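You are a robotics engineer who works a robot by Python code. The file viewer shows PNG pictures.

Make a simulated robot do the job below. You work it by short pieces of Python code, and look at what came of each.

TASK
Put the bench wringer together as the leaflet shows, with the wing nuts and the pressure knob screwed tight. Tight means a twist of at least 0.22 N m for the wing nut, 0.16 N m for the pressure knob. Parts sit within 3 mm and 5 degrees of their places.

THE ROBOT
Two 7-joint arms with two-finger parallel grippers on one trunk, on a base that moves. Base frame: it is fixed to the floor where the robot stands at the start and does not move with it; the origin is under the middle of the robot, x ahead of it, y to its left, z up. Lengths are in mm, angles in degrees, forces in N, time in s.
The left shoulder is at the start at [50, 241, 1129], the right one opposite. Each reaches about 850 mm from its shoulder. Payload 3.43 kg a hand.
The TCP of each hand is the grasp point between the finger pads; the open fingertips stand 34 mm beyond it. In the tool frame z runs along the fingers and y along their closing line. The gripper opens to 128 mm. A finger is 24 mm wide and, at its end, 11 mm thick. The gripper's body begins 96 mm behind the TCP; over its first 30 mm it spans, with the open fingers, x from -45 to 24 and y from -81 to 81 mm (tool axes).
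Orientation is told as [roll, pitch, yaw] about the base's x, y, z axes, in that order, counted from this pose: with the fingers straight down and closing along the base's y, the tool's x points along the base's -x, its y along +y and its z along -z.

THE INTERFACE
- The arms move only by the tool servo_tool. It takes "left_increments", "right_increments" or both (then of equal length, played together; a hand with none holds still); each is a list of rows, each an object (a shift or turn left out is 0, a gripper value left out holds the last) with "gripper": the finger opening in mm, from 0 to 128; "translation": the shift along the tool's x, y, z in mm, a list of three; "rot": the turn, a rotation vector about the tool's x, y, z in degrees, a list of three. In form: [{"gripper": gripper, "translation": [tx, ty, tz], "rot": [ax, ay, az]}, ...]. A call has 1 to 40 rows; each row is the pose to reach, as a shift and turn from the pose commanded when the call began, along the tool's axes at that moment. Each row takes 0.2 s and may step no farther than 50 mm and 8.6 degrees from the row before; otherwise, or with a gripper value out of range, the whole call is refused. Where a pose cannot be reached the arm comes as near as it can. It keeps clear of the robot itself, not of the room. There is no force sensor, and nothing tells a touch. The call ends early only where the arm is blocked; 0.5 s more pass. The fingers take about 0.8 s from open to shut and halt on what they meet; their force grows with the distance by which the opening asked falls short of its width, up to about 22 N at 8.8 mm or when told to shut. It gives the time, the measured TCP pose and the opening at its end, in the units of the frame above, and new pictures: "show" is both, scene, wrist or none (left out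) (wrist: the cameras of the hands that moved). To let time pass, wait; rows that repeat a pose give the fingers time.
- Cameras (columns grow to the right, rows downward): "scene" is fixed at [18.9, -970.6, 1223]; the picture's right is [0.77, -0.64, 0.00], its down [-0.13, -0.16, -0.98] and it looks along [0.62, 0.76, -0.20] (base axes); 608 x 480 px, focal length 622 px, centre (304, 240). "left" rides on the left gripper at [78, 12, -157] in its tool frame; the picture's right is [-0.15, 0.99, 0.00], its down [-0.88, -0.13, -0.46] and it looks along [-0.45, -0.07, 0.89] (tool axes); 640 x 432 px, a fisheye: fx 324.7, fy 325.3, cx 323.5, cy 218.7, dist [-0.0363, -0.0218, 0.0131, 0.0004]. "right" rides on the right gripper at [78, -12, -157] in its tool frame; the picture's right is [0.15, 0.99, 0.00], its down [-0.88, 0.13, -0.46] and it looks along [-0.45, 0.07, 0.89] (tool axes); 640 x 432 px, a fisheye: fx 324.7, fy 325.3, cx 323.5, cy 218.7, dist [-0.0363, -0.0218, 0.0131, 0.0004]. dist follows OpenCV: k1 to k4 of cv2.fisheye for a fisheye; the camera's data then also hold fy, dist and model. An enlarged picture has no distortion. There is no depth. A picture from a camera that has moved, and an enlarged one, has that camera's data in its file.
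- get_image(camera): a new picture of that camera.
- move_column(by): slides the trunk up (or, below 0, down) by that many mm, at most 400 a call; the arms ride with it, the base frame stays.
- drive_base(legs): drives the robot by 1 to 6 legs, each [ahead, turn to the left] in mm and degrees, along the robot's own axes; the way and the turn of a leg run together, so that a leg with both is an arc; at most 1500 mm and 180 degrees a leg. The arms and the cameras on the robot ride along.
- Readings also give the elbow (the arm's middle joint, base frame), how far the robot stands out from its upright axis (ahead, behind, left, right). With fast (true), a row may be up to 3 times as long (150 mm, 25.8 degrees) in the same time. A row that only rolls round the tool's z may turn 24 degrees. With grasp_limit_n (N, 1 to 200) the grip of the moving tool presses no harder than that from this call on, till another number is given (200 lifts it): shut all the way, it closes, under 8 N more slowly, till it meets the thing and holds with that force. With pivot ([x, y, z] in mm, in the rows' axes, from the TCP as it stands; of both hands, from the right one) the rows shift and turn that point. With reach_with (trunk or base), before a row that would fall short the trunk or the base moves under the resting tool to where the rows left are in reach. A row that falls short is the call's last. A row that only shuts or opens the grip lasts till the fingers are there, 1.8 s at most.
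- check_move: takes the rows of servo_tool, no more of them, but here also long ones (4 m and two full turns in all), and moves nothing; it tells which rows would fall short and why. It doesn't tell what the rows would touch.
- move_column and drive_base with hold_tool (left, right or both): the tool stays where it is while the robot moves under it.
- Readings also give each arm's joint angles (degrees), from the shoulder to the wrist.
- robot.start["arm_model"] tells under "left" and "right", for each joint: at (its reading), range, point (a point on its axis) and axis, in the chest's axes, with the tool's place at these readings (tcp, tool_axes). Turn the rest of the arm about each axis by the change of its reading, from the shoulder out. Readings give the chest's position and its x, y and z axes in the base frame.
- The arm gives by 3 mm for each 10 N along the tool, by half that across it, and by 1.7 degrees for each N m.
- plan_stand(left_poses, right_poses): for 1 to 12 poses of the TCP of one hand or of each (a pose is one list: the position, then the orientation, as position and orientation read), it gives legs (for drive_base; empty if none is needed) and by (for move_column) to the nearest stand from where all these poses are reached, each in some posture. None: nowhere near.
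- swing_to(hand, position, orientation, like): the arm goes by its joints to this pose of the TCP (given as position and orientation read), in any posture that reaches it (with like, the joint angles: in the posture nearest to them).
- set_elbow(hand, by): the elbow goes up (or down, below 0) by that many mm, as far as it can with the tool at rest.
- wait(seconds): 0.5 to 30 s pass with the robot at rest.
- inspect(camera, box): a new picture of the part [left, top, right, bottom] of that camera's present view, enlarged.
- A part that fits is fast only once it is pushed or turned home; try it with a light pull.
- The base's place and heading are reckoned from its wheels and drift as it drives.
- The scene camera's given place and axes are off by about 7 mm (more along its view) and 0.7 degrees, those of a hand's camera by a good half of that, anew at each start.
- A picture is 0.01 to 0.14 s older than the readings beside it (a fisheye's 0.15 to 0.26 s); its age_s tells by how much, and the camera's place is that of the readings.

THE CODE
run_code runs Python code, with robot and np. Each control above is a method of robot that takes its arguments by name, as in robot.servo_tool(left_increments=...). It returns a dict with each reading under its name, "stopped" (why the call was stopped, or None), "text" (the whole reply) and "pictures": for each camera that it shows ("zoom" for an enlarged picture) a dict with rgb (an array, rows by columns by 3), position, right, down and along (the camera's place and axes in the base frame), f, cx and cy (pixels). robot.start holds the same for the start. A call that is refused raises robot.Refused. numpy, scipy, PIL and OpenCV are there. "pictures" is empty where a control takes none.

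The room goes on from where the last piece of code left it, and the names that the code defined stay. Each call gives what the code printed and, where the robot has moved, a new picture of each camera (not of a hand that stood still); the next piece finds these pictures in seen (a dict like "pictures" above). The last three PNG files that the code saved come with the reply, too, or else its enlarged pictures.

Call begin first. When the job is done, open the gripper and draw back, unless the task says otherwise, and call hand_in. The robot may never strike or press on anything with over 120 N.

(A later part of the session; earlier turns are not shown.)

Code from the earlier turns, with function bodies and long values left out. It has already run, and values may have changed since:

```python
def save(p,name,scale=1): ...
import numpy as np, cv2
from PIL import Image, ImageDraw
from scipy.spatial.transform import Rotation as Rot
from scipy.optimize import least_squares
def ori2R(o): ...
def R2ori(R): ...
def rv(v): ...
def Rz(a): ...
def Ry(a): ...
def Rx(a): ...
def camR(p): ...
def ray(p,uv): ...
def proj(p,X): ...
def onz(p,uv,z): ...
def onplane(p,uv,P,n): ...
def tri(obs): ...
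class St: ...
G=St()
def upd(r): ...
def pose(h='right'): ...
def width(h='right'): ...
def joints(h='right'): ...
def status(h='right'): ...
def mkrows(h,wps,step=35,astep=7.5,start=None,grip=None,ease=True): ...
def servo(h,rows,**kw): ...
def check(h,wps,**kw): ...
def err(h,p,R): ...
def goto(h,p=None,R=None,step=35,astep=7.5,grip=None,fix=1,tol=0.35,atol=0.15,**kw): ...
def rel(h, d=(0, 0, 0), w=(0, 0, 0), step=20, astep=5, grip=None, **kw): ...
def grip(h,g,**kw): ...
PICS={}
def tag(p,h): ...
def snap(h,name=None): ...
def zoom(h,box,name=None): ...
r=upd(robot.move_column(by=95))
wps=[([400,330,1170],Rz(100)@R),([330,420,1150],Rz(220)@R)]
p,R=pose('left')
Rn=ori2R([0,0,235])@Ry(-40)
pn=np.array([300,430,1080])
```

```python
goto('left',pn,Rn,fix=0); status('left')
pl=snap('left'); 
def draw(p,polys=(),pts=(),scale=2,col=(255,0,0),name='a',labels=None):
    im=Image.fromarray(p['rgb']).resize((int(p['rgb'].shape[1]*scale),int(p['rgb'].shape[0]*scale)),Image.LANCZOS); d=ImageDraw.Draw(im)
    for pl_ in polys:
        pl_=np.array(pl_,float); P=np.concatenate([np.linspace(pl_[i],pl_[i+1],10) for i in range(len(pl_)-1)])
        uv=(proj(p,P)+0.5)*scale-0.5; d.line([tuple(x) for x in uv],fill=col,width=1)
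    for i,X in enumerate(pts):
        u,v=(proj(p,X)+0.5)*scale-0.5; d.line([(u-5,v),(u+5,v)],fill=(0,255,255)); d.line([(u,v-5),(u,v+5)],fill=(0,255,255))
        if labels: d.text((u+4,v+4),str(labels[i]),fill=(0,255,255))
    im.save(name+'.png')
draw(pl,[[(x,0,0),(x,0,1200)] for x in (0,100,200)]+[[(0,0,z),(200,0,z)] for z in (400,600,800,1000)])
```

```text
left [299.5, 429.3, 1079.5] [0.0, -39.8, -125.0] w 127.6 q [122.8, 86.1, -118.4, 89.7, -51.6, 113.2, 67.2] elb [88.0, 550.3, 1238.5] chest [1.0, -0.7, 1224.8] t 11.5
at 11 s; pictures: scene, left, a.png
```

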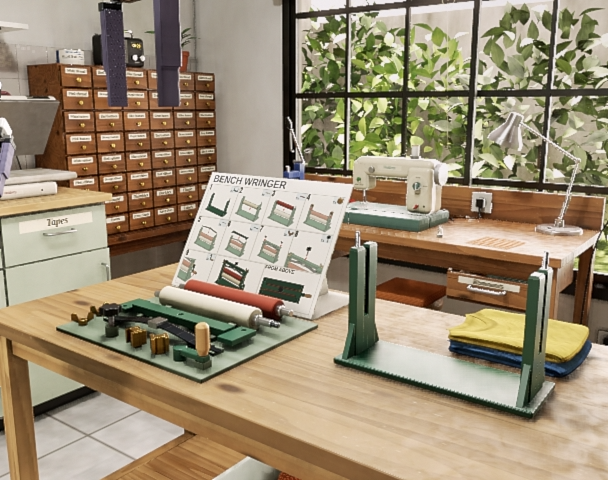

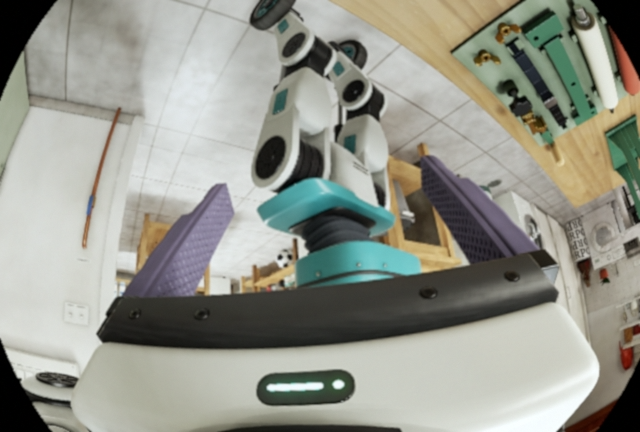

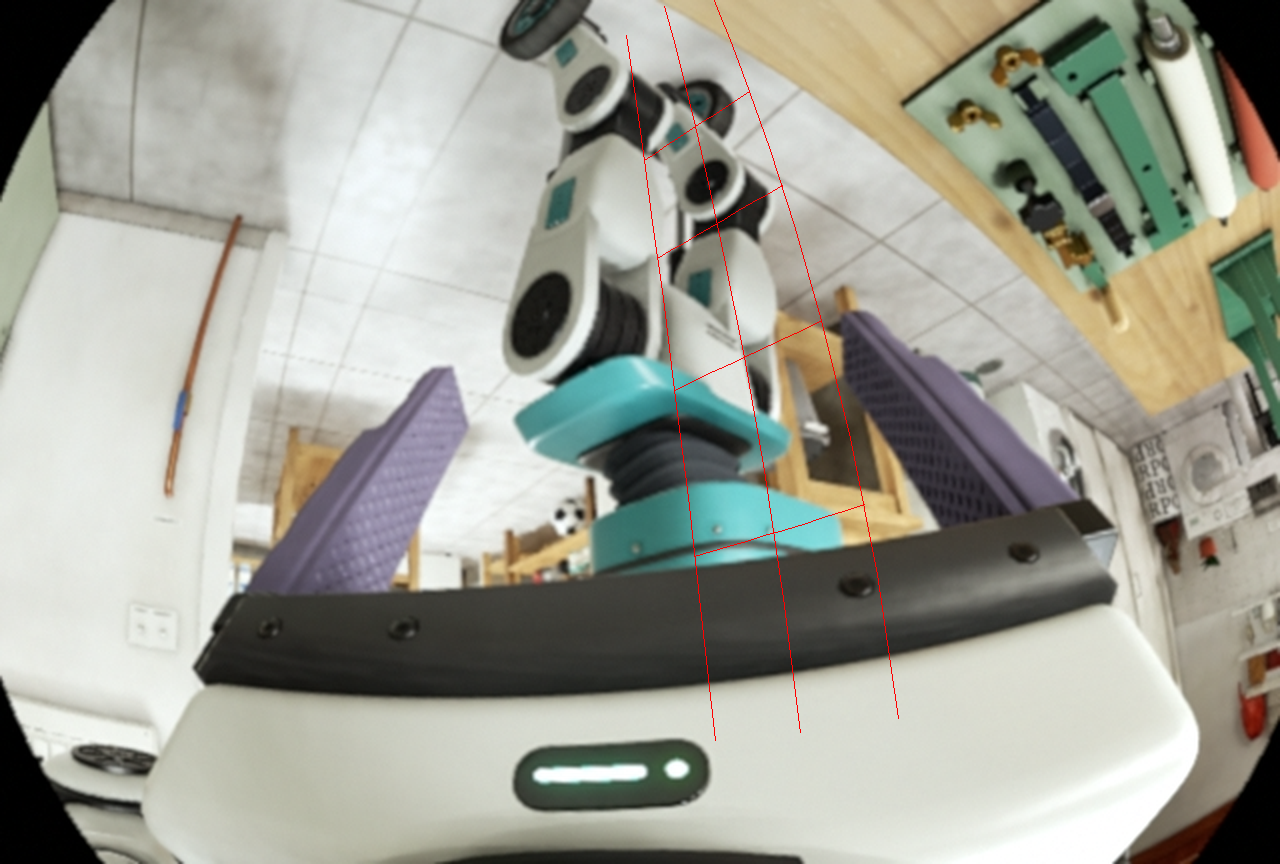

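```python
goto('left',[300,470,1120],ori2R([0,0,120]),fix=0)
goto('left',[270,490,1120],ori2R([0,0,40]),fix=0); status('left')
r=upd(robot.drive_base(legs=[[0,-45.6],[152.6,0],[0,58.4]])); print(r['text'])
```

```text
left [302.3, 454.5, 1105.1] [10.7, -12.7, 152.4] w 127.6 q [158.1, 82.7, -144.1, 104.4, -70.2, 115.4, -4.4] elb [83.8, 547.8, 1269.2] chest [-0.5, -0.7, 1226.3] t 15.0
clock: 21.1
left_position: [315.4, 400.7, 1105.2]
left_orientation: [10.7, -12.6, 163.7]
left_gripper_width: 127.6
left_joint angles: [158.1, 82.8, -144.0, 104.5, -70.2, 115.5, -4.3]
left_elbow: [82.3, 449.1, 1268.8]
right_position: [516.3, -267.1, 1260.0]
right_orientation: [0.0, -0.1, 11.1]
right_gripper_width: 128.2
right_joint angles: [-20.2, 138.5, 49.4, 101.2, 137.9, -96.1, 43.7]
right_elbow: [334.4, -500.4, 1448.9]
trunk travel left (down, up): [-397.0, 4.0]
robot x, y, heading: [104.7, -102.3, 11.4]
stands out: [436.0, 280.0, 607.0, 510.0]
chest position: [106.9, -104.5, 1226.8]
chest axes: [[0.9809, 0.1946, -0.0001], [-0.1946, 0.9809, 0.0002], [0.0001, -0.0002, 1.0]]
at 21 s; pictures: scene, right, left
```

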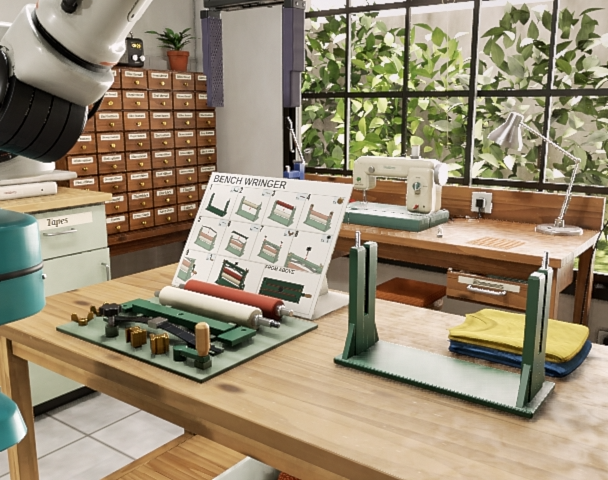

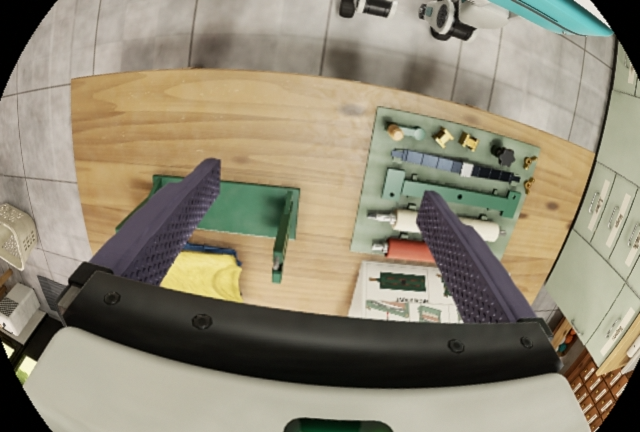

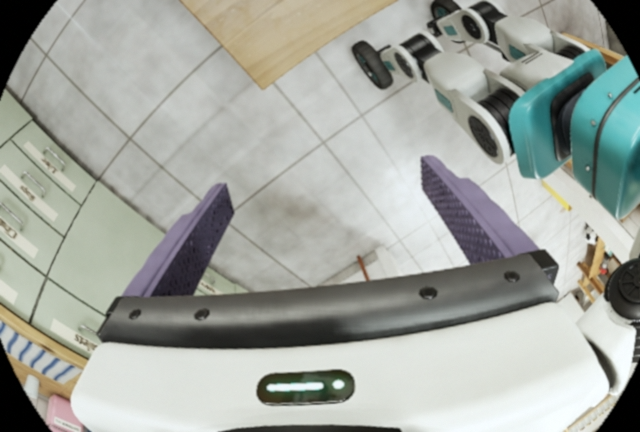

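```python
print(G.last['text'][:400]); print([k for k in G.last.keys()])
r=upd(robot.drive_base(legs=[[0,3],[100,0]])); print(r['text'])
save(snap('left'),'a',2)
```

```text
clock: 15.0
left_position: [302.3, 454.5, 1105.1]
left_orientation: [10.7, -12.7, 152.4]
left_gripper_width: 127.6
left_joint angles: [158.1, 82.7, -144.1, 104.4, -70.2, 115.4, -4.4]
left_elbow: [83.8, 547.8, 1269.2]
left hand out of reach, approached as far as the arm can: row 3 (row 3: joint 3, 6 at its end (1 is at the shoulder); short by 4.0 mm and 7.0 degrees)
right_position: [370.2, -239.4, 
['stopped', 'text', 'clock', 'left_position', 'left_orientation', 'left_gripper_width', 'left_joint angles', 'left_elbow', 'left hand out of reach, approached as far as the arm can', 'right_position', 'right_orientation', 'right_gripper_width', 'right_joint angles', 'right_elbow', "left joints allow a turn about the tool's z of", 'trunk travel left (down, up)', 'robot x, y, heading', 'stands out', 'chest position', 'chest axes', 'pictures']
clock: 23.0
left_position: [385.2, 435.4, 1103.8]
left_orientation: [10.7, -12.7, 166.5]
left_gripper_width: 127.6
left_joint angles: [158.1, 82.8, -144.0, 104.5, -70.2, 115.5, -4.3]
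left_elbow: [150.4, 470.2, 1268.3]
right_position: [620.1, -221.0, 1260.9]
right_orientation: [0.0, 0.0, 14.1]
right_gripper_width: 128.2
right_joint angles: [-20.2, 138.5, 49.4, 101.2, 137.9, -96.1, 43.8]
right_elbow: [451.9, -464.6, 1454.5]
trunk travel left (down, up): [-397.0, 4.0]
robot x, y, heading: [201.5, -79.5, 14.1]
stands out: [436.0, 280.0, 607.0, 509.0]
chest position: [203.3, -80.9, 1227.0]
chest axes: [[0.9696, 0.2445, -0.0006], [-0.2445, 0.9696, 0.0], [0.0006, 0.0001, 1.0]]
at 23 s; pictures: scene, right, left, a.png
```

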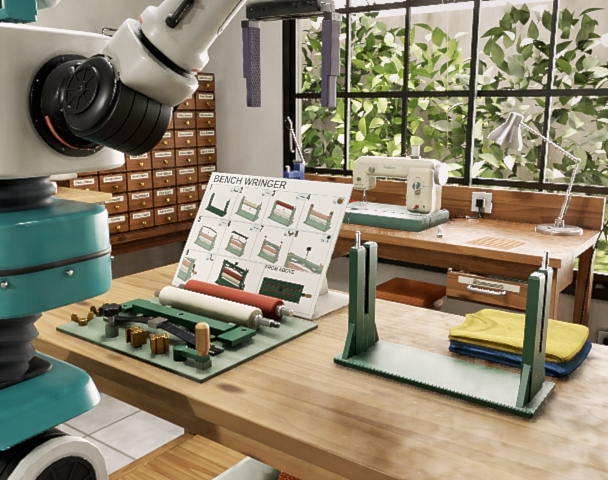

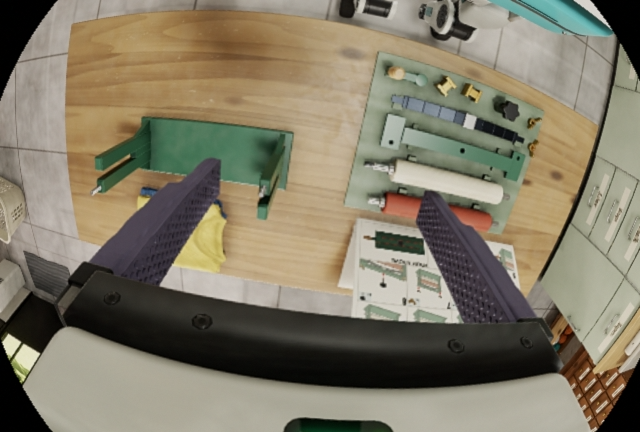

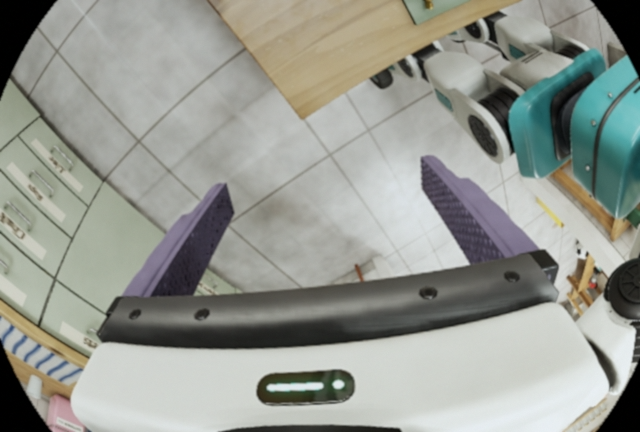

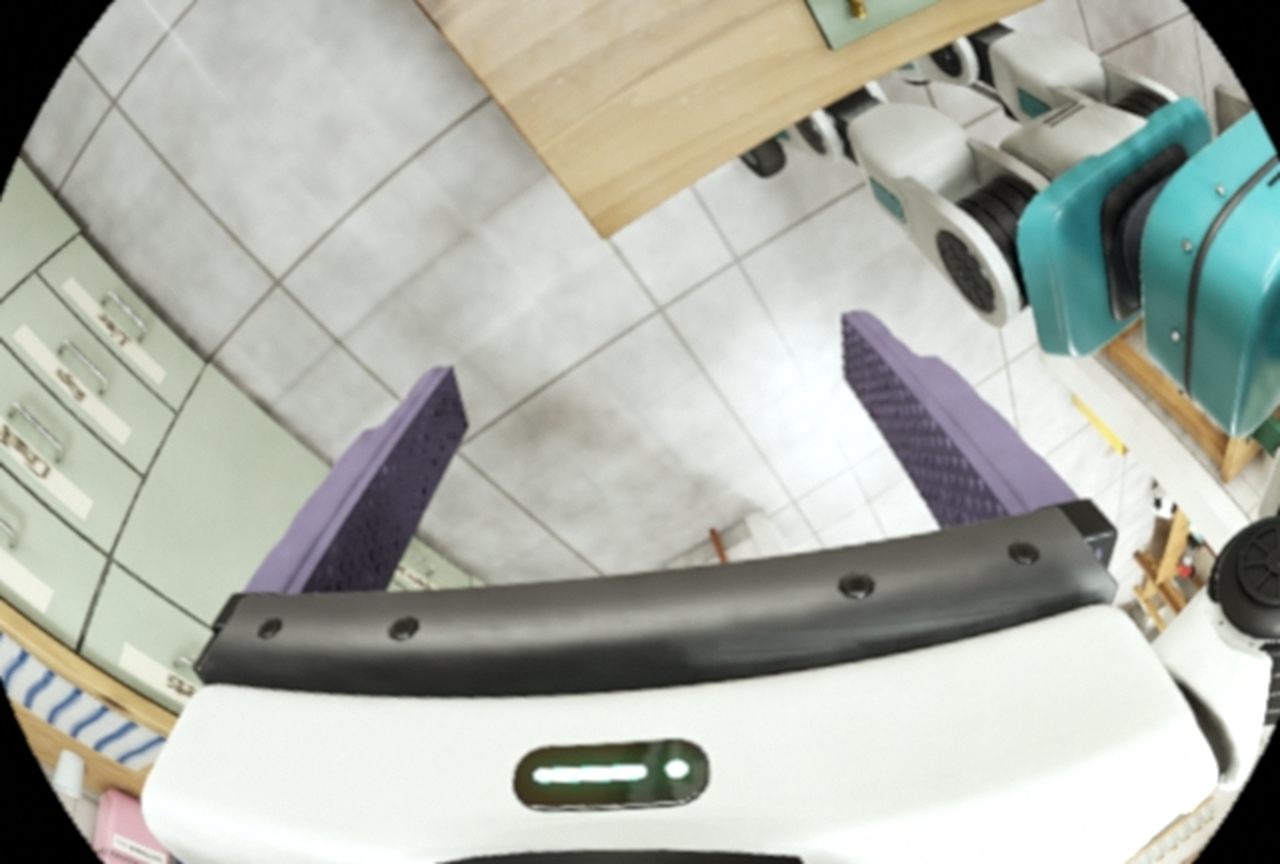

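```python
r=upd(robot.drive_base(legs=[[45,0]])); print(G.r['robot x, y, heading'],G.r['chest position'])
TH=12.8
U=Rz(TH)[:,0]; V=Rz(TH)[:,1]; Z=np.array([0,0,1.])
def T(u,v,z): return u*U+v*V+z*Z
def Ti(X): return np.array(X)@Rz(TH)
def down(yaw): return ori2R([0,0,TH+yaw])
p=snap('right'); 
for n,uv,z in [('edge',(200,12),803),('edge',(450,42),803),('red',(440,211),835),('cream',(448,182),835),('bar',(462,151),820),('nut',(534,122),815),('nut',(532,148),815),('blk',(445,86),830),('studL',(262,198),1040),('studR',(93,192),1040)]:
    print(n,Ti(onz(PICS.get('x',seen['right']),uv,z)))
for n,P,y in [('red',T(710,-57,835),90),('nut',T(510,135,815),0),('studR',T(705,-690,1050),0),('studL',T(673,-402,1050),0),('hi',T(689,-546,1120),90)]:
    for yy in (y,y-180):
        print(n,yy,robot.plan_stand(right_poses=[[*map(float,P),0,0,TH+yy]])['text'])
```

```text
[249.7, -69.5, 14.5] [246.5, -68.4, 1225.8]
edge [ 387.94 -621.66  803.  ]
edge [ 369.82 -136.33  803.  ]
red [712.7  -78.73 835.  ]
cream [647.32 -81.84 835.  ]
bar [580.49 -63.79 820.  ]
nut [469.38 101.66 815.  ]
nut [527.87 117.06 815.  ]
blk [ 462.75 -138.51  830.  ]
studL [ 651.89 -415.7  1040.  ]
studR [ 682.21 -694.52 1040.  ]
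red 90 legs: [[0.0, 15.0]]
by: 0.0
red -90 legs: [[0.0, 15.0]]
by: 0.0
nut 0 legs: [[0.0, -90.0], [-150.0, 0.0], [0.0, 90.0]]
by: 0.0
nut -180 legs: [[0.0, -90.0], [-150.0, 0.0], [0.0, 90.0]]
by: 0.0
studR 0 legs: [[0.0, -90.0], [75.0, 0.0], [0.0, 90.0]]
by: 0.0
studR -180 legs: [[0.0, -90.0], [75.0, 0.0], [0.0, 90.0]]
by: 0.0
studL 0 legs: []
by: 0.0
studL -180 legs: []
by: 0.0
hi 90 legs: []
by: 0.0
hi -90 legs: []
by: 0.0
at 24 s; pictures: scene, right, left
```

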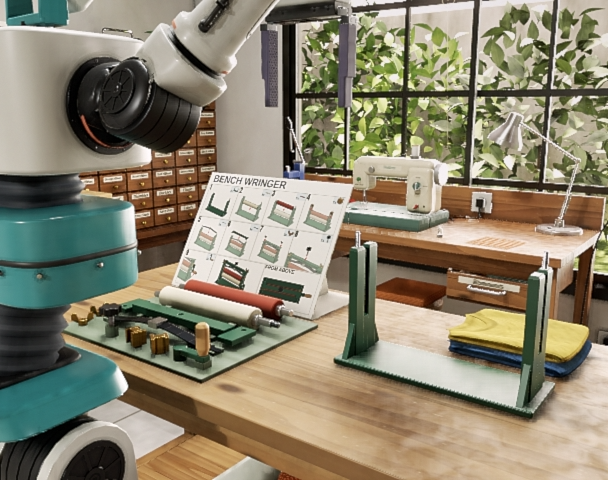

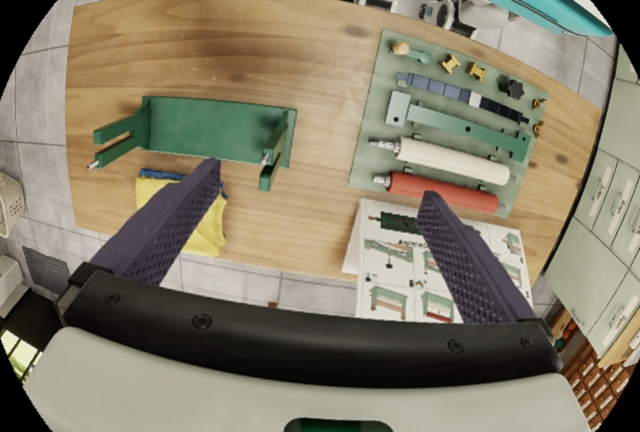

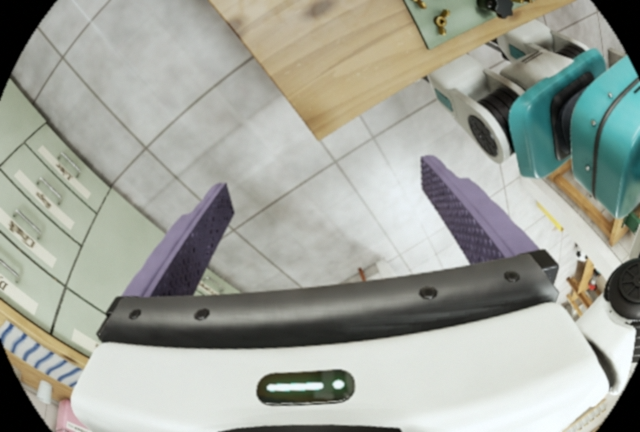

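```python
src=r'''
AM=robot.start['arm_model']
def fk(h,q,all=False):
    m=AM[h]; Rt=np.eye(3); t=np.zeros(3); pts=[]
    for i in range(7):
        a=np.array(m['axis'][i]); a/=np.linalg.norm(a); P=np.array(m['point'][i])
        pts.append(Rt@P+t)
        Ri=rv(a*(q[i]-m['at'][i])); t=t+Rt@(P-Ri@P); Rt=Rt@Ri
    C=np.array(G.r['chest axes']).T; c=np.array(G.r['chest position'])
    p=C@(Rt@np.array(m['tcp'])+t)+c; R=C@Rt@np.array(m['tool_axes']).T
    if all: return p,R,[C@x+c for x in pts]
    return p,R
def ik(h,p,R,q0=None,wq=0.02,margin=3):
    q0=joints(h) if q0 is None else np.array(q0,float)
    rg=np.array(AM[h]['range']); lo=rg[:,0]+margin; hi=rg[:,1]-margin
    def f(q):
        a,b=fk(h,q); return np.r_[a-p,5*np.degrees(Rot.from_matrix(b@R.T).as_rotvec()),wq*(q-q0)]
    s=least_squares(f,np.clip(q0,lo+.01,hi-.01),bounds=(lo,hi))
    return s.x,np.linalg.norm(s.fun[:6])
_servo=servo
def servo(h,rows,**kw):
    r=upd(robot.servo_tool(**{h+'_increments':rows},**kw)); G.last=r
    for k in r:
        if 'out of reach' in k or 'block' in k:
            print('!!',k,r[k]); 
            if not r.get('stopped'): r['stopped']=k
    return r
'''
open('h3.py','w').write(src); exec(src)
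print(fk('right',joints('right')),pose('right'))
for n,P,y in [('red',T(712,-79,835),90),('cream',T(647,-80,835),90),('nut',T(528,117,815),0),('nut',T(469,102,815),0),('studR',T(685,-695,1050),0),('studL',T(652,-415,1050),0),('hi',T(668,-555,1120),90)]:
    for yy in (y,y-180):
        q,e=ik('right',P,down(yy)); print(n,yy,q.round(0),round(e,1))
```

```text
(array([ 663.79, -210.51, 1258.92]), array([[-0.97, -0.24, -0.  ],
       [-0.24,  0.97, -0.  ],
       [ 0.  , -0.  , -1.  ]])) (array([ 664.5, -211.1, 1260.1]), array([[-0.97, -0.24,  0.  ],
       [-0.24,  0.97,  0.  ],
       [ 0.  ,  0.  , -1.  ]]))
red 90 [-63. 144.  45. 117.  96. -37. -17.] 213.0
red -90 [-63. 144.  45. 117.  96. -37. 163.] 213.0
cream 90 [-63. 144.  45. 124.  92. -37.  -9.] 196.3
cream -90 [-63. 144.  45. 123.  93. -37. 169.] 196.5
nut 0 [-63. 144.  52. 136.  87. -32.  97.] 343.7
nut -180 [-63. 144.  52. 136.  87. -32. -83.] 343.7
nut 0 [-63. 144.  51. 141.  84. -33. 102.] 333.6
nut -180 [-63. 144.  51. 141.  84. -33. -78.] 333.6
studR 0 [-42. 114.  29.  68. 112. -83.  -8.] 0.0
studR -180 [ -63.  103.   67.   82.   91.  -93. -169.] 47.9
studL 0 [-39. 129.  35. 111. 115. -71.  42.] 0.0
studL -180 [ -49.  122.   50.  111.  108.  -80. -135.] 0.0
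hi 90 [-34. 115.  40.  92. 110. -93. -71.] 0.0
hi -90 [-21. 128.  15.  92. 125. -80. 102.] 0.0
at 24 s; pictures: none, as the robot has not moved
```

```python
def iks(h,p,R,n=25,seed=0):
    rs=np.random.RandomState(seed); rg=np.array(AM[h]['range']); out=[]
    for i in range(n):
        q0=rg[:,0]+(rg[:,1]-rg[:,0])*rs.rand(7)
        q,e=ik(h,p,R,q0,wq=0.001)
        out.append((e,q))
    return out
for n,P,y in [('red',T(712,-79,835),90),('nut',T(528,117,815),0),('studR',T(685,-695,1050),0),('studL',T(652,-415,1050),0),('hi',T(668,-555,1120),90)]:
    o=iks('right',P,down(y)); o.sort(key=lambda x:(round(x[0]),x[1][0]))
    print(n)
    for e,q in o[:25:2]:
        if e<max(1,o[0][0]+1): print('   ',q.round(0),round(e,1),Ti(fk('right',q,True)[2][3]).round(0))
```

```text
red
    [  37.  -20.  -26.   64.    1. -106.  -56.] 0.0 [ 468. -242. 1008.]
    [  37.  -20.  -26.   64.    1. -106.  -56.] 0.0 [ 468. -242. 1008.]
    [ 51.  -5. -56.  64.  38. -99. -36.] 0.0 [ 525. -312. 1040.]
    [  57.   -2.  -66.   64. -131.   94.  149.] 0.0 [ 543. -327. 1062.]
    [  99.  -12. -141.   64.  -52.   50.  149.] 0.0 [ 578. -275. 1255.]
nut
    [  56.  -20.  -90.   69. -125.   85.  -89.] 36.9 [ 513. -231. 1065.]
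    [  56.  -20.  -90.   69. -125.   85.  -89.] 36.9 [ 513. -231. 1065.]
    [ 56. -20. -90.  69.  55. -85.  91.] 36.9 [ 513. -231. 1065.]
    [  56.  -20.  -90.   69. -125.   85.  -89.] 36.9 [ 513. -231. 1065.]
    [ 56. -20. -90.  69.  55. -85.  91.] 36.9 [ 513. -231. 1065.]
    [ 56. -20. -90.  69.  55. -85.  91.] 36.9 [ 513. -231. 1065.]
studR
    [-63. 107.  64.  68.  97. -93.  -5.] 0.0 [ 388. -650. 1267.]
    [-39. 116.  23.  68. 116. -81.  -9.] 0.0 [ 394. -633. 1326.]
    [  62.   68.  -35.   68.   68. -112.   -7.] 0.0 [ 409. -641. 1180.]
    [  80.   12.   63.   68.  -68. -112.  -72.] 0.0 [ 580. -434. 1180.]
    [ 80.  12.  63.  68. 111. 112. 108.] 0.0 [ 580. -434. 1180.]
    [  91.   74.  -79.   68.   86. -101.   -5.] 0.0 [ 393. -651. 1231.]
    [ 106.    8.  100.   68. -109.  -85.  -72.] 0.0 [ 577. -415. 1304.]
studL
    [-63. 118.  68. 111. 102. -88.  47.] 0.0 [ 435. -623. 1292.]
    [-31. 138.  22. 111. 125. -62.  36.] 0.0 [ 424. -559. 1418.]
    [  69.   59.  -52.  111.   86. -112.   49.] 0.0 [ 455. -613. 1175.]
    [  69.   59.  -52.  111.  -94.  112. -131.] 0.0 [ 455. -613. 1175.]
    [  73.   60.  -58.  111.   88. -109.   49.] 0.0 [ 453. -617. 1187.]
    [  96.   64.  -86.  111.  -84.   98. -131.] 0.0 [ 442. -626. 1243.]
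    [ 117.   62. -112.  111.  -78.   88. -133.] 0.0 [ 435. -623. 1292.]
hi
    [-47. 110.  59.  92. 104. -99. -69.] 0.0 [ 386. -644. 1302.]
    [-25. 121.  25.  92. 118. -86. -74.] 0.0 [ 375. -620. 1369.]
    [-19. 144.  -4.  92. -35.  67.  90.] 0.0 [ 385. -542. 1456.]
    [-19. 144.  -4.  92. -35.  67.  90.] 0.0 [ 385. -542. 1456.]
    [ 92. -15.  68.  92.  87. 112.  14.] 0.0 [ 583. -290. 1243.]
    [ 92. -15.  68.  92.  87. 112.  14.] 0.0 [ 583. -290. 1243.]
    [  97.  -17.   75.   92.  -98. -106. -166.] 0.0 [ 578. -282. 1269.]
    [ 120.  -17.  104.   92. -118.  -85. -159.] 0.0 [ 543. -282. 1373.]
at 24 s; pictures: none, as the robot has not moved
```

```python
QA=np.array([110,60,-105,105,90,-95,30.])
P=T(560,-450,1200)
q1,e=ik('right',P,down(0),QA); print(q1,e)
q0=joints('right')
for s in np.linspace(0,1,11):
    p,R,pts=fk('right',q0+(q1-q0)*s,True); print(round(s,1),Ti(p).round(0),R[:,2].round(2),Ti(pts[3]).round(0),Ti(pts[5]).round(0))
```

```text
[ 140.89   71.05 -105.83  115.28  119.42 -112.     49.14] 0.009785101657591458
0.0 [ 601. -352. 1259.] [-0. -0. -1.] [ 382. -553. 1449.] [ 601. -352. 1495.]
0.1 [ 585. -431. 1278.] [ 0.07  0.03 -1.  ] [ 319. -584. 1439.] [ 568. -434. 1514.]
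0.2 [ 559. -491. 1278.] [ 0.1   0.1  -0.99] [ 268. -612. 1409.] [ 531. -508. 1512.]
0.3 [ 537. -528. 1260.] [ 0.11  0.2  -0.97] [ 236. -635. 1365.] [ 501. -568. 1490.]
0.4 [ 526. -542. 1233.] [ 0.09  0.3  -0.95] [ 226. -653. 1318.] [ 489. -607. 1456.]
0.5 [ 526. -534. 1206.] [ 0.05  0.39 -0.92] [ 236. -665. 1276.] [ 495. -621. 1423.]
0.6 [ 535. -513. 1187.] [-0.01  0.43 -0.91] [ 263. -671. 1247.] [ 514. -611. 1401.]
0.7 [ 546. -486. 1178.] [-0.06  0.4  -0.91] [ 298. -671. 1236.] [ 538. -582. 1394.]
0.8 [ 555. -462. 1179.] [-0.08  0.32 -0.94] [ 333. -667. 1246.] [ 557. -540. 1402.]
0.9 [ 559. -449. 1186.] [-0.06  0.18 -0.98] [ 358. -658. 1274.] [ 564. -493. 1418.]
1.0 [ 560. -450. 1200.] [-0.  0. -1.] [ 367. -646. 1314.] [ 560. -450. 1436.]
at 24 s; pictures: none, as the robot has not moved
```

```python
P=T(560,-470,1160)
q1,e=ik('right',P,down(0),QA); print(q1,e)
r=upd(robot.swing_to(hand='right',position=[float(x) for x in P],orientation=[0,0,TH],like=[float(x) for x in q1])); print(r['text'])
```

```text
[ 127.56   77.56  -96.51  118.95  112.66 -112.     46.77] 0.005736084385909367
clock: 29.3
left_position: [428.1, 447.2, 1104.7]
left_orientation: [10.7, -12.7, 166.5]
left_gripper_width: 127.6
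left_joint angles: [158.0, 82.9, -144.0, 104.5, -70.3, 115.4, -4.3]
left_elbow: [193.9, 482.1, 1265.9]
right_position: [651.8, -334.1, 1159.8]
right_orientation: [0.2, 0.1, 12.7]
right_gripper_width: 128.2
right_joint angles: [122.4, 77.8, -91.1, 119.0, 112.1, -112.7, 47.1]
right_elbow: [500.2, -558.1, 1270.0]
trunk travel left (down, up): [-397.0, 4.0]
robot x, y, heading: [249.9, -69.4, 14.5]
stands out: [436.0, 280.0, 607.0, 602.0]
chest position: [246.2, -67.6, 1226.9]
chest axes: [[0.9695, 0.245, 0.0001], [-0.245, 0.9695, -0.0001], [-0.0002, 0.0, 1.0]]
at 29 s; pictures: scene, right
```

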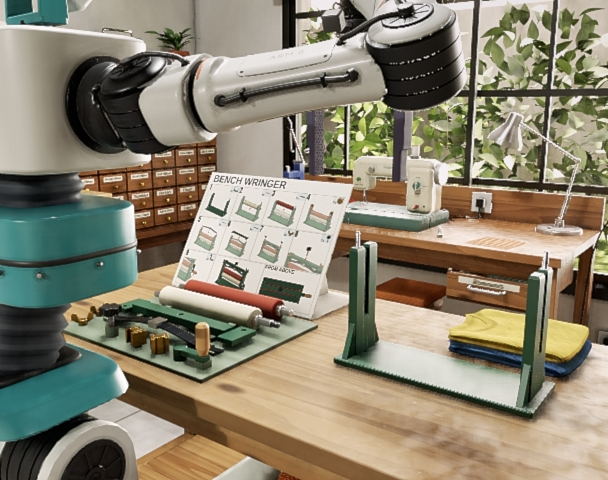

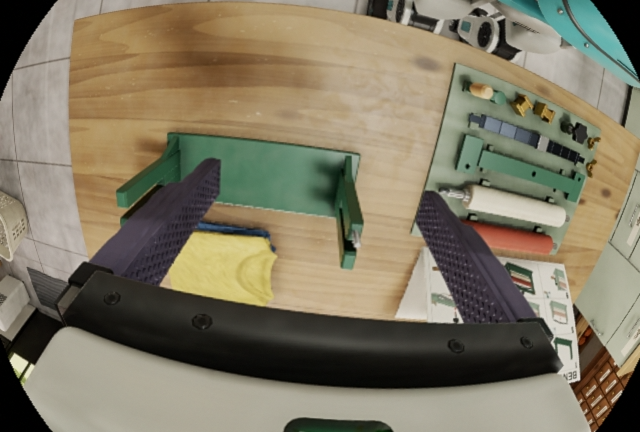

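```python
CAL=[]
def station(h='right',boxes=([215,15,425,225],)):
    d=dict(raw=snap(h),z=[zoom(h,b) for b in boxes],q=joints(h)); CAL.append(d); return d
def tilt(yaw,pitch=0,roll=0): return down(yaw)@Ry(pitch)@Rx(roll)
station()
seq=[(T(520,-480,1050),tilt(0)),(T(500,-480,950),tilt(0,15)),(T(500,-480,900),tilt(40,20)),(T(500,-480,930),tilt(85,0)),(T(500,-470,900),tilt(90,15,15))]
for P,R in seq:
    t=check('right',[(P,R)])
    if 'every' not in t: print(t); continue
    goto('right',P,R,fix=0); robot.wait(seconds=0.5); upd(robot.wait(seconds=0.5)); d=station(); status()
save(d['z'][0],'a')
p=d['raw']; print((p['position']-p['tp'])@p['tR'], p['tR'].T@camR(p))
```

```text
right [611.5, -353.2, 1050.2] [-0.2, -0.2, 12.8] w 128.2 q [110.7, 92.9, -96.4, 135.0, 99.2, -100.8, 44.4] elb [434.4, -588.0, 1225.9] chest [246.4, -67.6, 1226.8] t 31.9
right [593.8, -358.3, 950.0] [0.0, 15.2, 12.8] w 128.2 q [95.7, 85.7, -106.5, 126.8, 94.0, -92.2, 42.3] elb [470.1, -580.0, 1225.1] chest [246.4, -67.6, 1226.8] t 34.3
right [595.6, -356.3, 902.0] [-0.2, 20.0, 52.7] w 128.2 q [90.9, 74.0, -114.2, 126.8, 81.1, -90.7, 15.8] elb [524.7, -548.9, 1225.1] chest [246.5, -68.6, 1230.9] t 37.3
right [592.0, -358.5, 929.1] [0.2, -0.2, 97.9] w 128.2 q [92.4, 96.3, -108.8, 137.8, 77.8, -79.3, -41.1] elb [416.8, -594.8, 1221.6] chest [246.5, -68.6, 1230.9] t 41.1
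right hand would fall short: row 1 (row 1: joint 4 at its end (1 is at the shoulder); short by 17.0 mm and 12.0 degrees; the last pose is in reach with the trunk moved by -300.0 mm; with reach_with the robot looks for a place from which the rows are in reach)
[  76.27  -11.   -156.91] [[ 0.15 -0.88 -0.45]
 [ 0.99  0.13  0.07]
 [-0.   -0.45  0.89]]
at 41 s; pictures: scene, right, a.png
```

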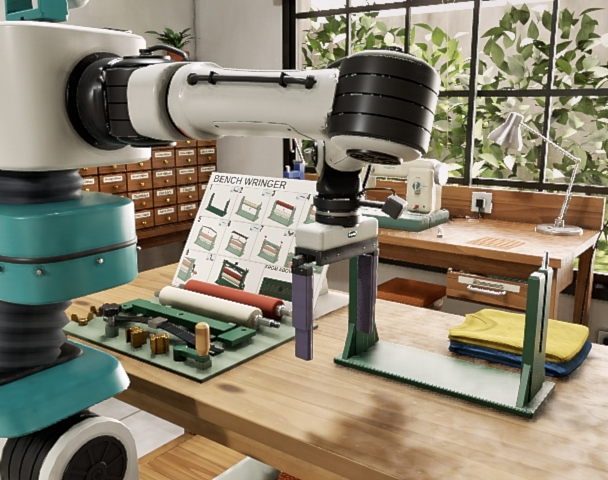

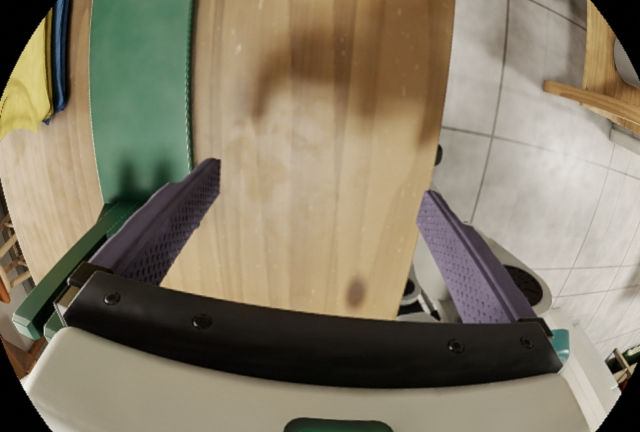

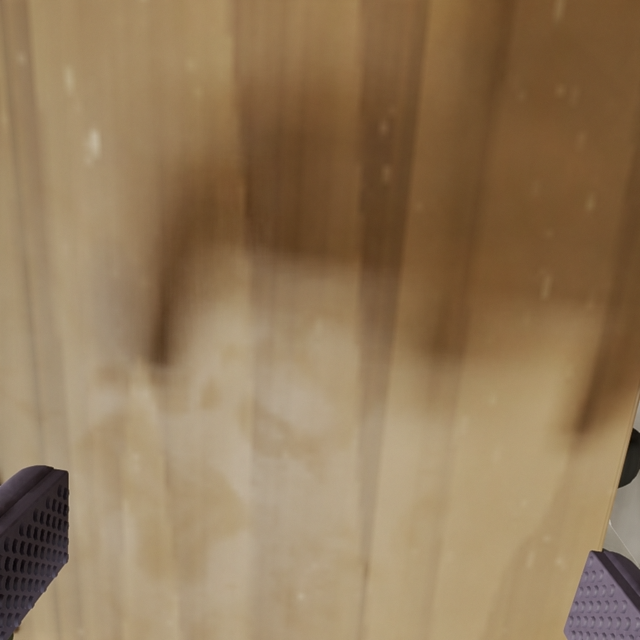

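```python
def he(p): 
    return (p['raw']['position']-p['tp'])@p['tR'], p['tR'].T@camR(p['raw'])
Rn0=he(CAL[0]['raw'])[1]
for d in CAL:
    for p in (d['raw'],d['z'][0]):
        t,R=he(p); print(t,np.degrees(Rot.from_matrix(R@Rn0.T).as_rotvec()),p['tp'],R2ori(p['tR']))
for i in range(4):
    r=upd(robot.wait(seconds=1)); p=snap('right'); print(r['right_position'],r['right_orientation'],p['position'],he(p)[0])
```

```text
[  79.87  -10.11 -157.2 ] [0. 0. 0.] [ 651.8 -334.1 1159.8] [ 0.2  0.1 12.7]
[  79.87  -10.11 -157.2 ] [0. 0. 0.] [ 651.8 -334.1 1159.8] [ 0.2  0.1 12.7]
[  78.18  -11.68 -156.73] [0.02 0.02 0.23] [ 611.5 -353.2 1050.2] [-0.2 -0.2 12.8]
[  78.18  -11.68 -156.73] [0.02 0.02 0.23] [ 611.5 -353.2 1050.2] [-0.2 -0.2 12.8]
[  78.24   -9.82 -156.67] [ 0.07 -0.04  0.06] [ 593.8 -358.3  950. ] [-0.  15.2 12.8]
[  78.24   -9.82 -156.67] [ 0.07 -0.04  0.06] [ 593.8 -358.3  950. ] [-0.  15.2 12.8]
[  77.31  -10.27 -157.21] [0.15 0.13 0.2 ] [ 595.6 -356.3  902. ] [-0.2 20.  52.7]
[  77.31  -10.27 -157.21] [0.15 0.13 0.2 ] [ 595.6 -356.3  902. ] [-0.2 20.  52.7]
[  76.27  -11.   -156.91] [-0.07  0.24  0.15] [ 592.  -358.5  929.1] [ 0.2 -0.2 97.9]
[  76.27  -11.   -156.91] [-0.07  0.24  0.15] [ 592.  -358.5  929.1] [ 0.2 -0.2 97.9]
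[592.0, -358.5, 929.1] [0.2, -0.2, 97.9] [ 614.  -433.  1085.7] [  76.27  -11.   -156.91]
[592.0, -358.5, 929.1] [0.2, -0.2, 97.9] [ 614.  -433.  1085.7] [  76.27  -11.   -156.91]
[592.0, -358.5, 929.1] [0.2, -0.2, 97.9] [ 614.  -433.  1085.7] [  76.27  -11.   -156.91]
[592.0, -358.5, 929.1] [0.2, -0.2, 97.9] [ 614.  -433.  1085.7] [  76.27  -11.   -156.91]
at 45 s; pictures: scene
```

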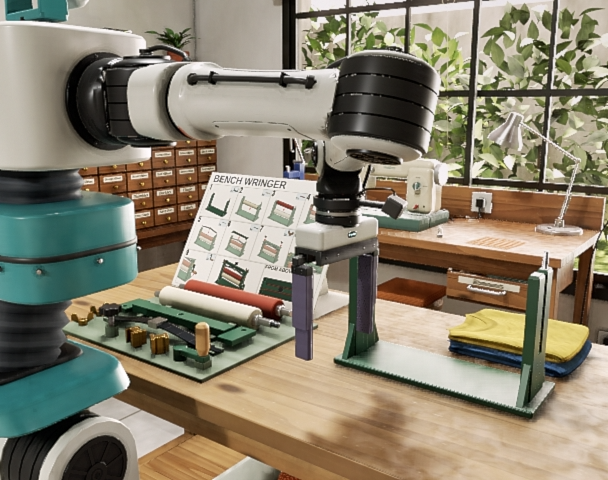

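```python
rec=[]
for i in range(12):
    servo('right',[dict(translation=[0,0,-5.])]); upd(robot.wait(seconds=0.5))
    p=snap('right'); f=fk('right',joints('right'))
    rec.append(np.r_[p['tp'],R2ori(p['tR']),p['position'],np.degrees(Rot.from_matrix(camR(p)@camR(CAL[-1]['raw']).T).as_rotvec()),f[0],G.r['chest position']])
rec=np.array(rec); 
k=np.arange(12)[:,None]; A=np.c_[np.ones(12),k]
res=rec-A@np.linalg.lstsq(A,rec,rcond=None)[0]
print(res.round(2)); print(res.std(0))
```

```text
[[ 0.42 -0.39 -0.37 -0.    0.    0.   -0.43  0.05  0.82  0.06  0.   -0.02  0.05 -0.44 -0.13 -0.    0.   -0.  ]
 [ 0.58  0.54  0.63 -0.    0.    0.    0.27  1.41 -0.02 -0.05  0.03  0.03  0.08  0.43 -0.17 -0.    0.   -0.  ]
 [-0.37  0.86 -0.77 -0.    0.    0.    0.38 -1.12 -1.36  0.01 -0.   -0.04  0.19  0.23 -0.24 -0.    0.   -0.  ]
 [ 0.38 -0.31  0.53 -0.    0.    0.   -0.52 -0.16  0.8   0.04 -0.06 -0.02  0.37 -0.28  0.44 -0.    0.   -0.  ]
 [-1.36 -0.89 -0.17 -0.    0.    0.   -0.02 -0.9  -0.93 -0.05  0.05  0.06 -0.58 -0.33 -0.43 -0.    0.   -0.  ]
 [-1.11 -0.26  1.23 -0.    0.    0.   -0.42  0.07  0.93  0.    0.01 -0.05 -0.61  0.36  0.66  0.    0.   -0.  ]
 [ 0.14 -0.64 -1.08 -0.    0.    0.    0.28  0.73 -0.01 -0.02 -0.12  0.02 -0.33 -0.03  0.04  0.    0.   -0.  ]
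 [ 0.1   0.69 -0.18 -0.    0.    0.   -0.11 -0.2   0.15 -0.02  0.08  0.05 -0.34 -0.06  0.66  0.    0.   -0.  ]
 [ 2.05  0.41  0.22 -0.    0.    0.    1.49 -0.14 -0.59 -0.01 -0.02  0.08  1.41  0.6   0.04  0.    0.   -0.  ]
 [-0.3   0.24 -0.18 -0.    0.    0.    0.09 -0.18 -0.43  0.    0.11 -0.11  0.23 -0.17 -0.9   0.    0.   -0.  ]
 [-0.64  0.16  0.02 -0.    0.    0.   -0.21  0.49  0.04 -0.01 -0.07  0.01 -0.12 -0.26 -0.28  0.    0.   -0.  ]
 [ 0.11 -0.41  0.12 -0.    0.    0.   -0.81 -0.05  0.6   0.04 -0.   -0.01 -0.37 -0.06  0.32  0.    0.    0.  ]]
[0.85 0.54 0.59 0.   0.   0.   0.57 0.64 0.7  0.03 0.06 0.05 0.53 0.32 0.44 0.   0.   0.  ]
at 58 s; pictures: scene, right
```

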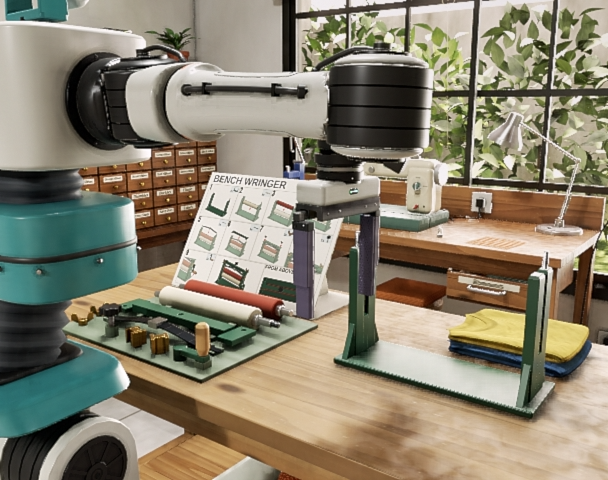

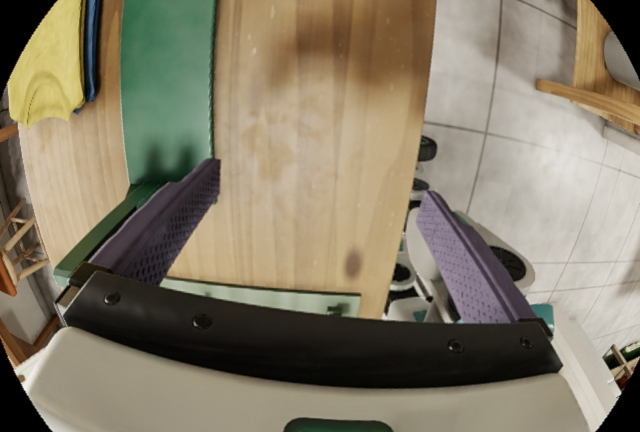

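```python
src=r'''
G.cmd={}; G.data=[]
def resync(h='right'): G.cmd[h]=pose(h)
def cmd(h='right'):
    if h not in G.cmd: resync(h)
    return G.cmd[h][0].copy(),G.cmd[h][1].copy()
class Short(Exception): pass
def servo(h,rows,soft=False,**kw):
    p0,R0_=cmd(h)
    r=upd(robot.servo_tool(**{h+'_increments':rows},**kw)); G.last=r
    bad=r.get('stopped')
    for k in r:
        if 'out of reach' in k or 'block' in k or 'short' in k:
            print('!!',k,r[k]); bad=bad or k
    if bad:
        resync(h); r['bad']=bad
        if not soft: raise Short(r['text'])
        return r
    l=rows[-1]; t=np.array(l.get('translation',[0,0,0]),float); w=l.get('rot',[0,0,0])
    G.cmd[h]=(p0+R0_@t,R0_@rv(w))
    G.data.append(dict(h=h,cmd=G.cmd[h],meas=pose(h),q=joints(h),chest=G.r['chest position'],ax=G.r['chest axes'],t=G.r['clock']))
    return r
def path(h,wps,step=35,astep=7.5,grip=None,ease=True,**kw):
    rows=mkrows(h,wps,step,astep,start=cmd(h),grip=grip,ease=ease)
    tot=max(np.linalg.norm(x['rot']) for x in rows)
    if len(rows)<=40 and tot<170: return servo(h,rows,**kw)
    if len(wps)>1:
        for w in wps: r=path(h,[w],step,astep,grip,ease,**kw)
        return r
    p0,Ra=cmd(h); p,R=wps[0]; p=p0 if p is None else np.array(p,float); R=Ra if R is None else R
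    mid=((p0+p)/2,Ra@Rot.from_rotvec(Rot.from_matrix(Ra.T@R).as_rotvec()/2).as_matrix())
    path(h,[mid],step,astep,grip,ease,**kw); return path(h,[(p,R)],step,astep,grip,ease,**kw)
def goto(h,p=None,R=None,**kw): return path(h,[(p,R)],**kw)
def check(h,wps,**kw):
    rows=mkrows(h,wps,step=60,astep=15,ease=False,start=cmd(h))
    return robot.check_move(**{h+'_increments':rows})['text']
def rel(h,d=(0,0,0),w=(0,0,0),step=20,astep=5,**kw):
    p,R=cmd(h); return path(h,[(p+np.array(d,float),rv(w)@R)],step=step,astep=astep,**kw)
def swing(h,p,R,like=None):
    like=ik(h,p,R)[0] if like is None else like
    r=upd(robot.swing_to(hand=h,position=[float(x) for x in p],orientation=[float(x) for x in R2ori(R)],like=[float(x) for x in like]))
    G.cmd[h]=(np.array(p,float),R.copy()); return r
def rest(s=0.5): return upd(robot.wait(seconds=s))
def dev(h='right'):
    p,R=cmd(h); pm,Rm=pose(h); return Ti(pm-p),Ti(np.degrees(Rot.from_matrix(Rm@R.T).as_rotvec()))
def status(h='right'):
    p,R=cmd(h); e,a=dev(h)
    print(h,'cmd',Ti(p).round(1),(R2ori(Rz(-TH)@R)).round(1),'dev',e.round(1),a.round(2),'w',width(h),'q',G.r[h+'_joint angles'],'elb',Ti(G.r[h+'_elbow']).round(0),'cz',G.r['chest position'][2],'t',G.r['clock'])
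def tag(p,h):
    p=dict(p); p['hand']=h
    if h!='scene':
        p['tp'],p['tR']=pose(h); p['cmd']=cmd(h); p['q']=joints(h); p['chest']=(G.r['chest position'],G.r['chest axes']); p['w']=width(h)
    p['raw']={k:np.array(p[k]) for k in('position','right','down','along')}
    return p
def column(by):
    r=upd(robot.move_column(by=by))
    for h in G.cmd: G.cmd[h]=(G.cmd[h][0]+[0,0,by],G.cmd[h][1])
    return r
'''
open('h4.py','w').write(src); exec(src)
swing('right',T(510,-470,1000),down(80)); status()
for P,R in [(T(520,-200,1000),tilt(0)),(T(560,-80,960),tilt(0)),(T(560,-80,960),tilt(90)),(T(500,50,950),tilt(0,0,15)),(T(647,-80,835),tilt(90)),(T(712,-80,835),tilt(90))]:
    print(Ti(P),check('right',[(T(510,-300,1000),tilt(40)),(P,R)]))
```

```text
right cmd [ 510. -470. 1000.] [ 0.  0. 80.] dev [ 0.6 -0.6  2.9] [-0.2   0.03  0.3 ] w 128.2 q [98.9, 93.8, -96.7, 138.6, 91.2, -92.0, -34.1] elb [ 289. -671. 1229.] cz 1230.9 t 59.2
[ 520. -200. 1000.] every row is in reach
[560. -80. 960.] every row is in reach
[560. -80. 960.] every row is in reach
[500.  50. 950.] right hand would fall short: row 9 (row 9: the arm would meet the robot's body; short by 53.0 mm and 7.0 degrees; no clear posture reaches the last pose from here; it does with the tool turned by [16.0, 25.0, -5.0] degrees about the base axes; with reach_with the robot looks for a place from which the rows are in reach)
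[647. -80. 835.] every row is in reach
[712. -80. 835.] every row is in reach
at 59 s; pictures: scene, right
```

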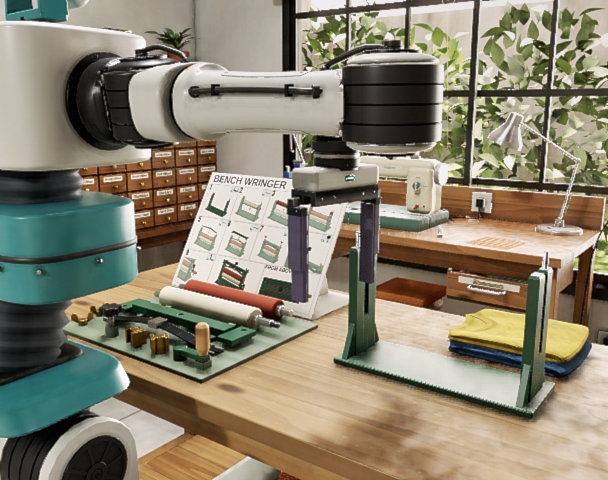

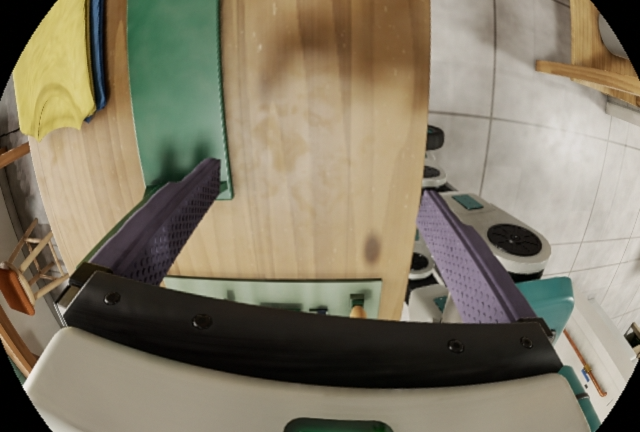

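```python
CAL=[]
BOX=([215,5,425,215],[215,100,425,310])
def station(h='right',boxes=BOX):
    rest(0.5)
    d=dict(raw=snap(h),z=[zoom(h,b) for b in boxes]); CAL.append(d); status(h); return d
path('right',[(T(510,-300,1000),tilt(40)),(T(540,-190,960),tilt(0))]); d0=station()
goto('right',T(560,-80,950),tilt(0)); d1=station()
save(d0['z'][0],'a',1.5); save(d1['z'][0],'b',1.5); save(d1['z'][1],'c',1.5)
```

```text
right cmd [ 540. -190.  960.] [ 0.  0. -0.] dev [-1.  -0.9  2.7] [ 0.1 -0.2  0.1] w 128.2 q [92.4, 29.1, -98.3, 126.6, 87.3, -83.0, 98.9] elb [ 566. -487. 1235.] cz 1225.9 t 63.5
right cmd [560. -80. 950.] [ 0.  0. -0.] dev [ 0.4 -0.3  3.6] [ 0.1 -0.2  0.1] w 128.2 q [89.6, 7.9, -97.0, 106.3, 87.4, -83.2, 99.9] elb [ 589. -377. 1224.] cz 1229.3 t 66.4
at 66 s; pictures: scene, right, a.png, b.png, c.png
```

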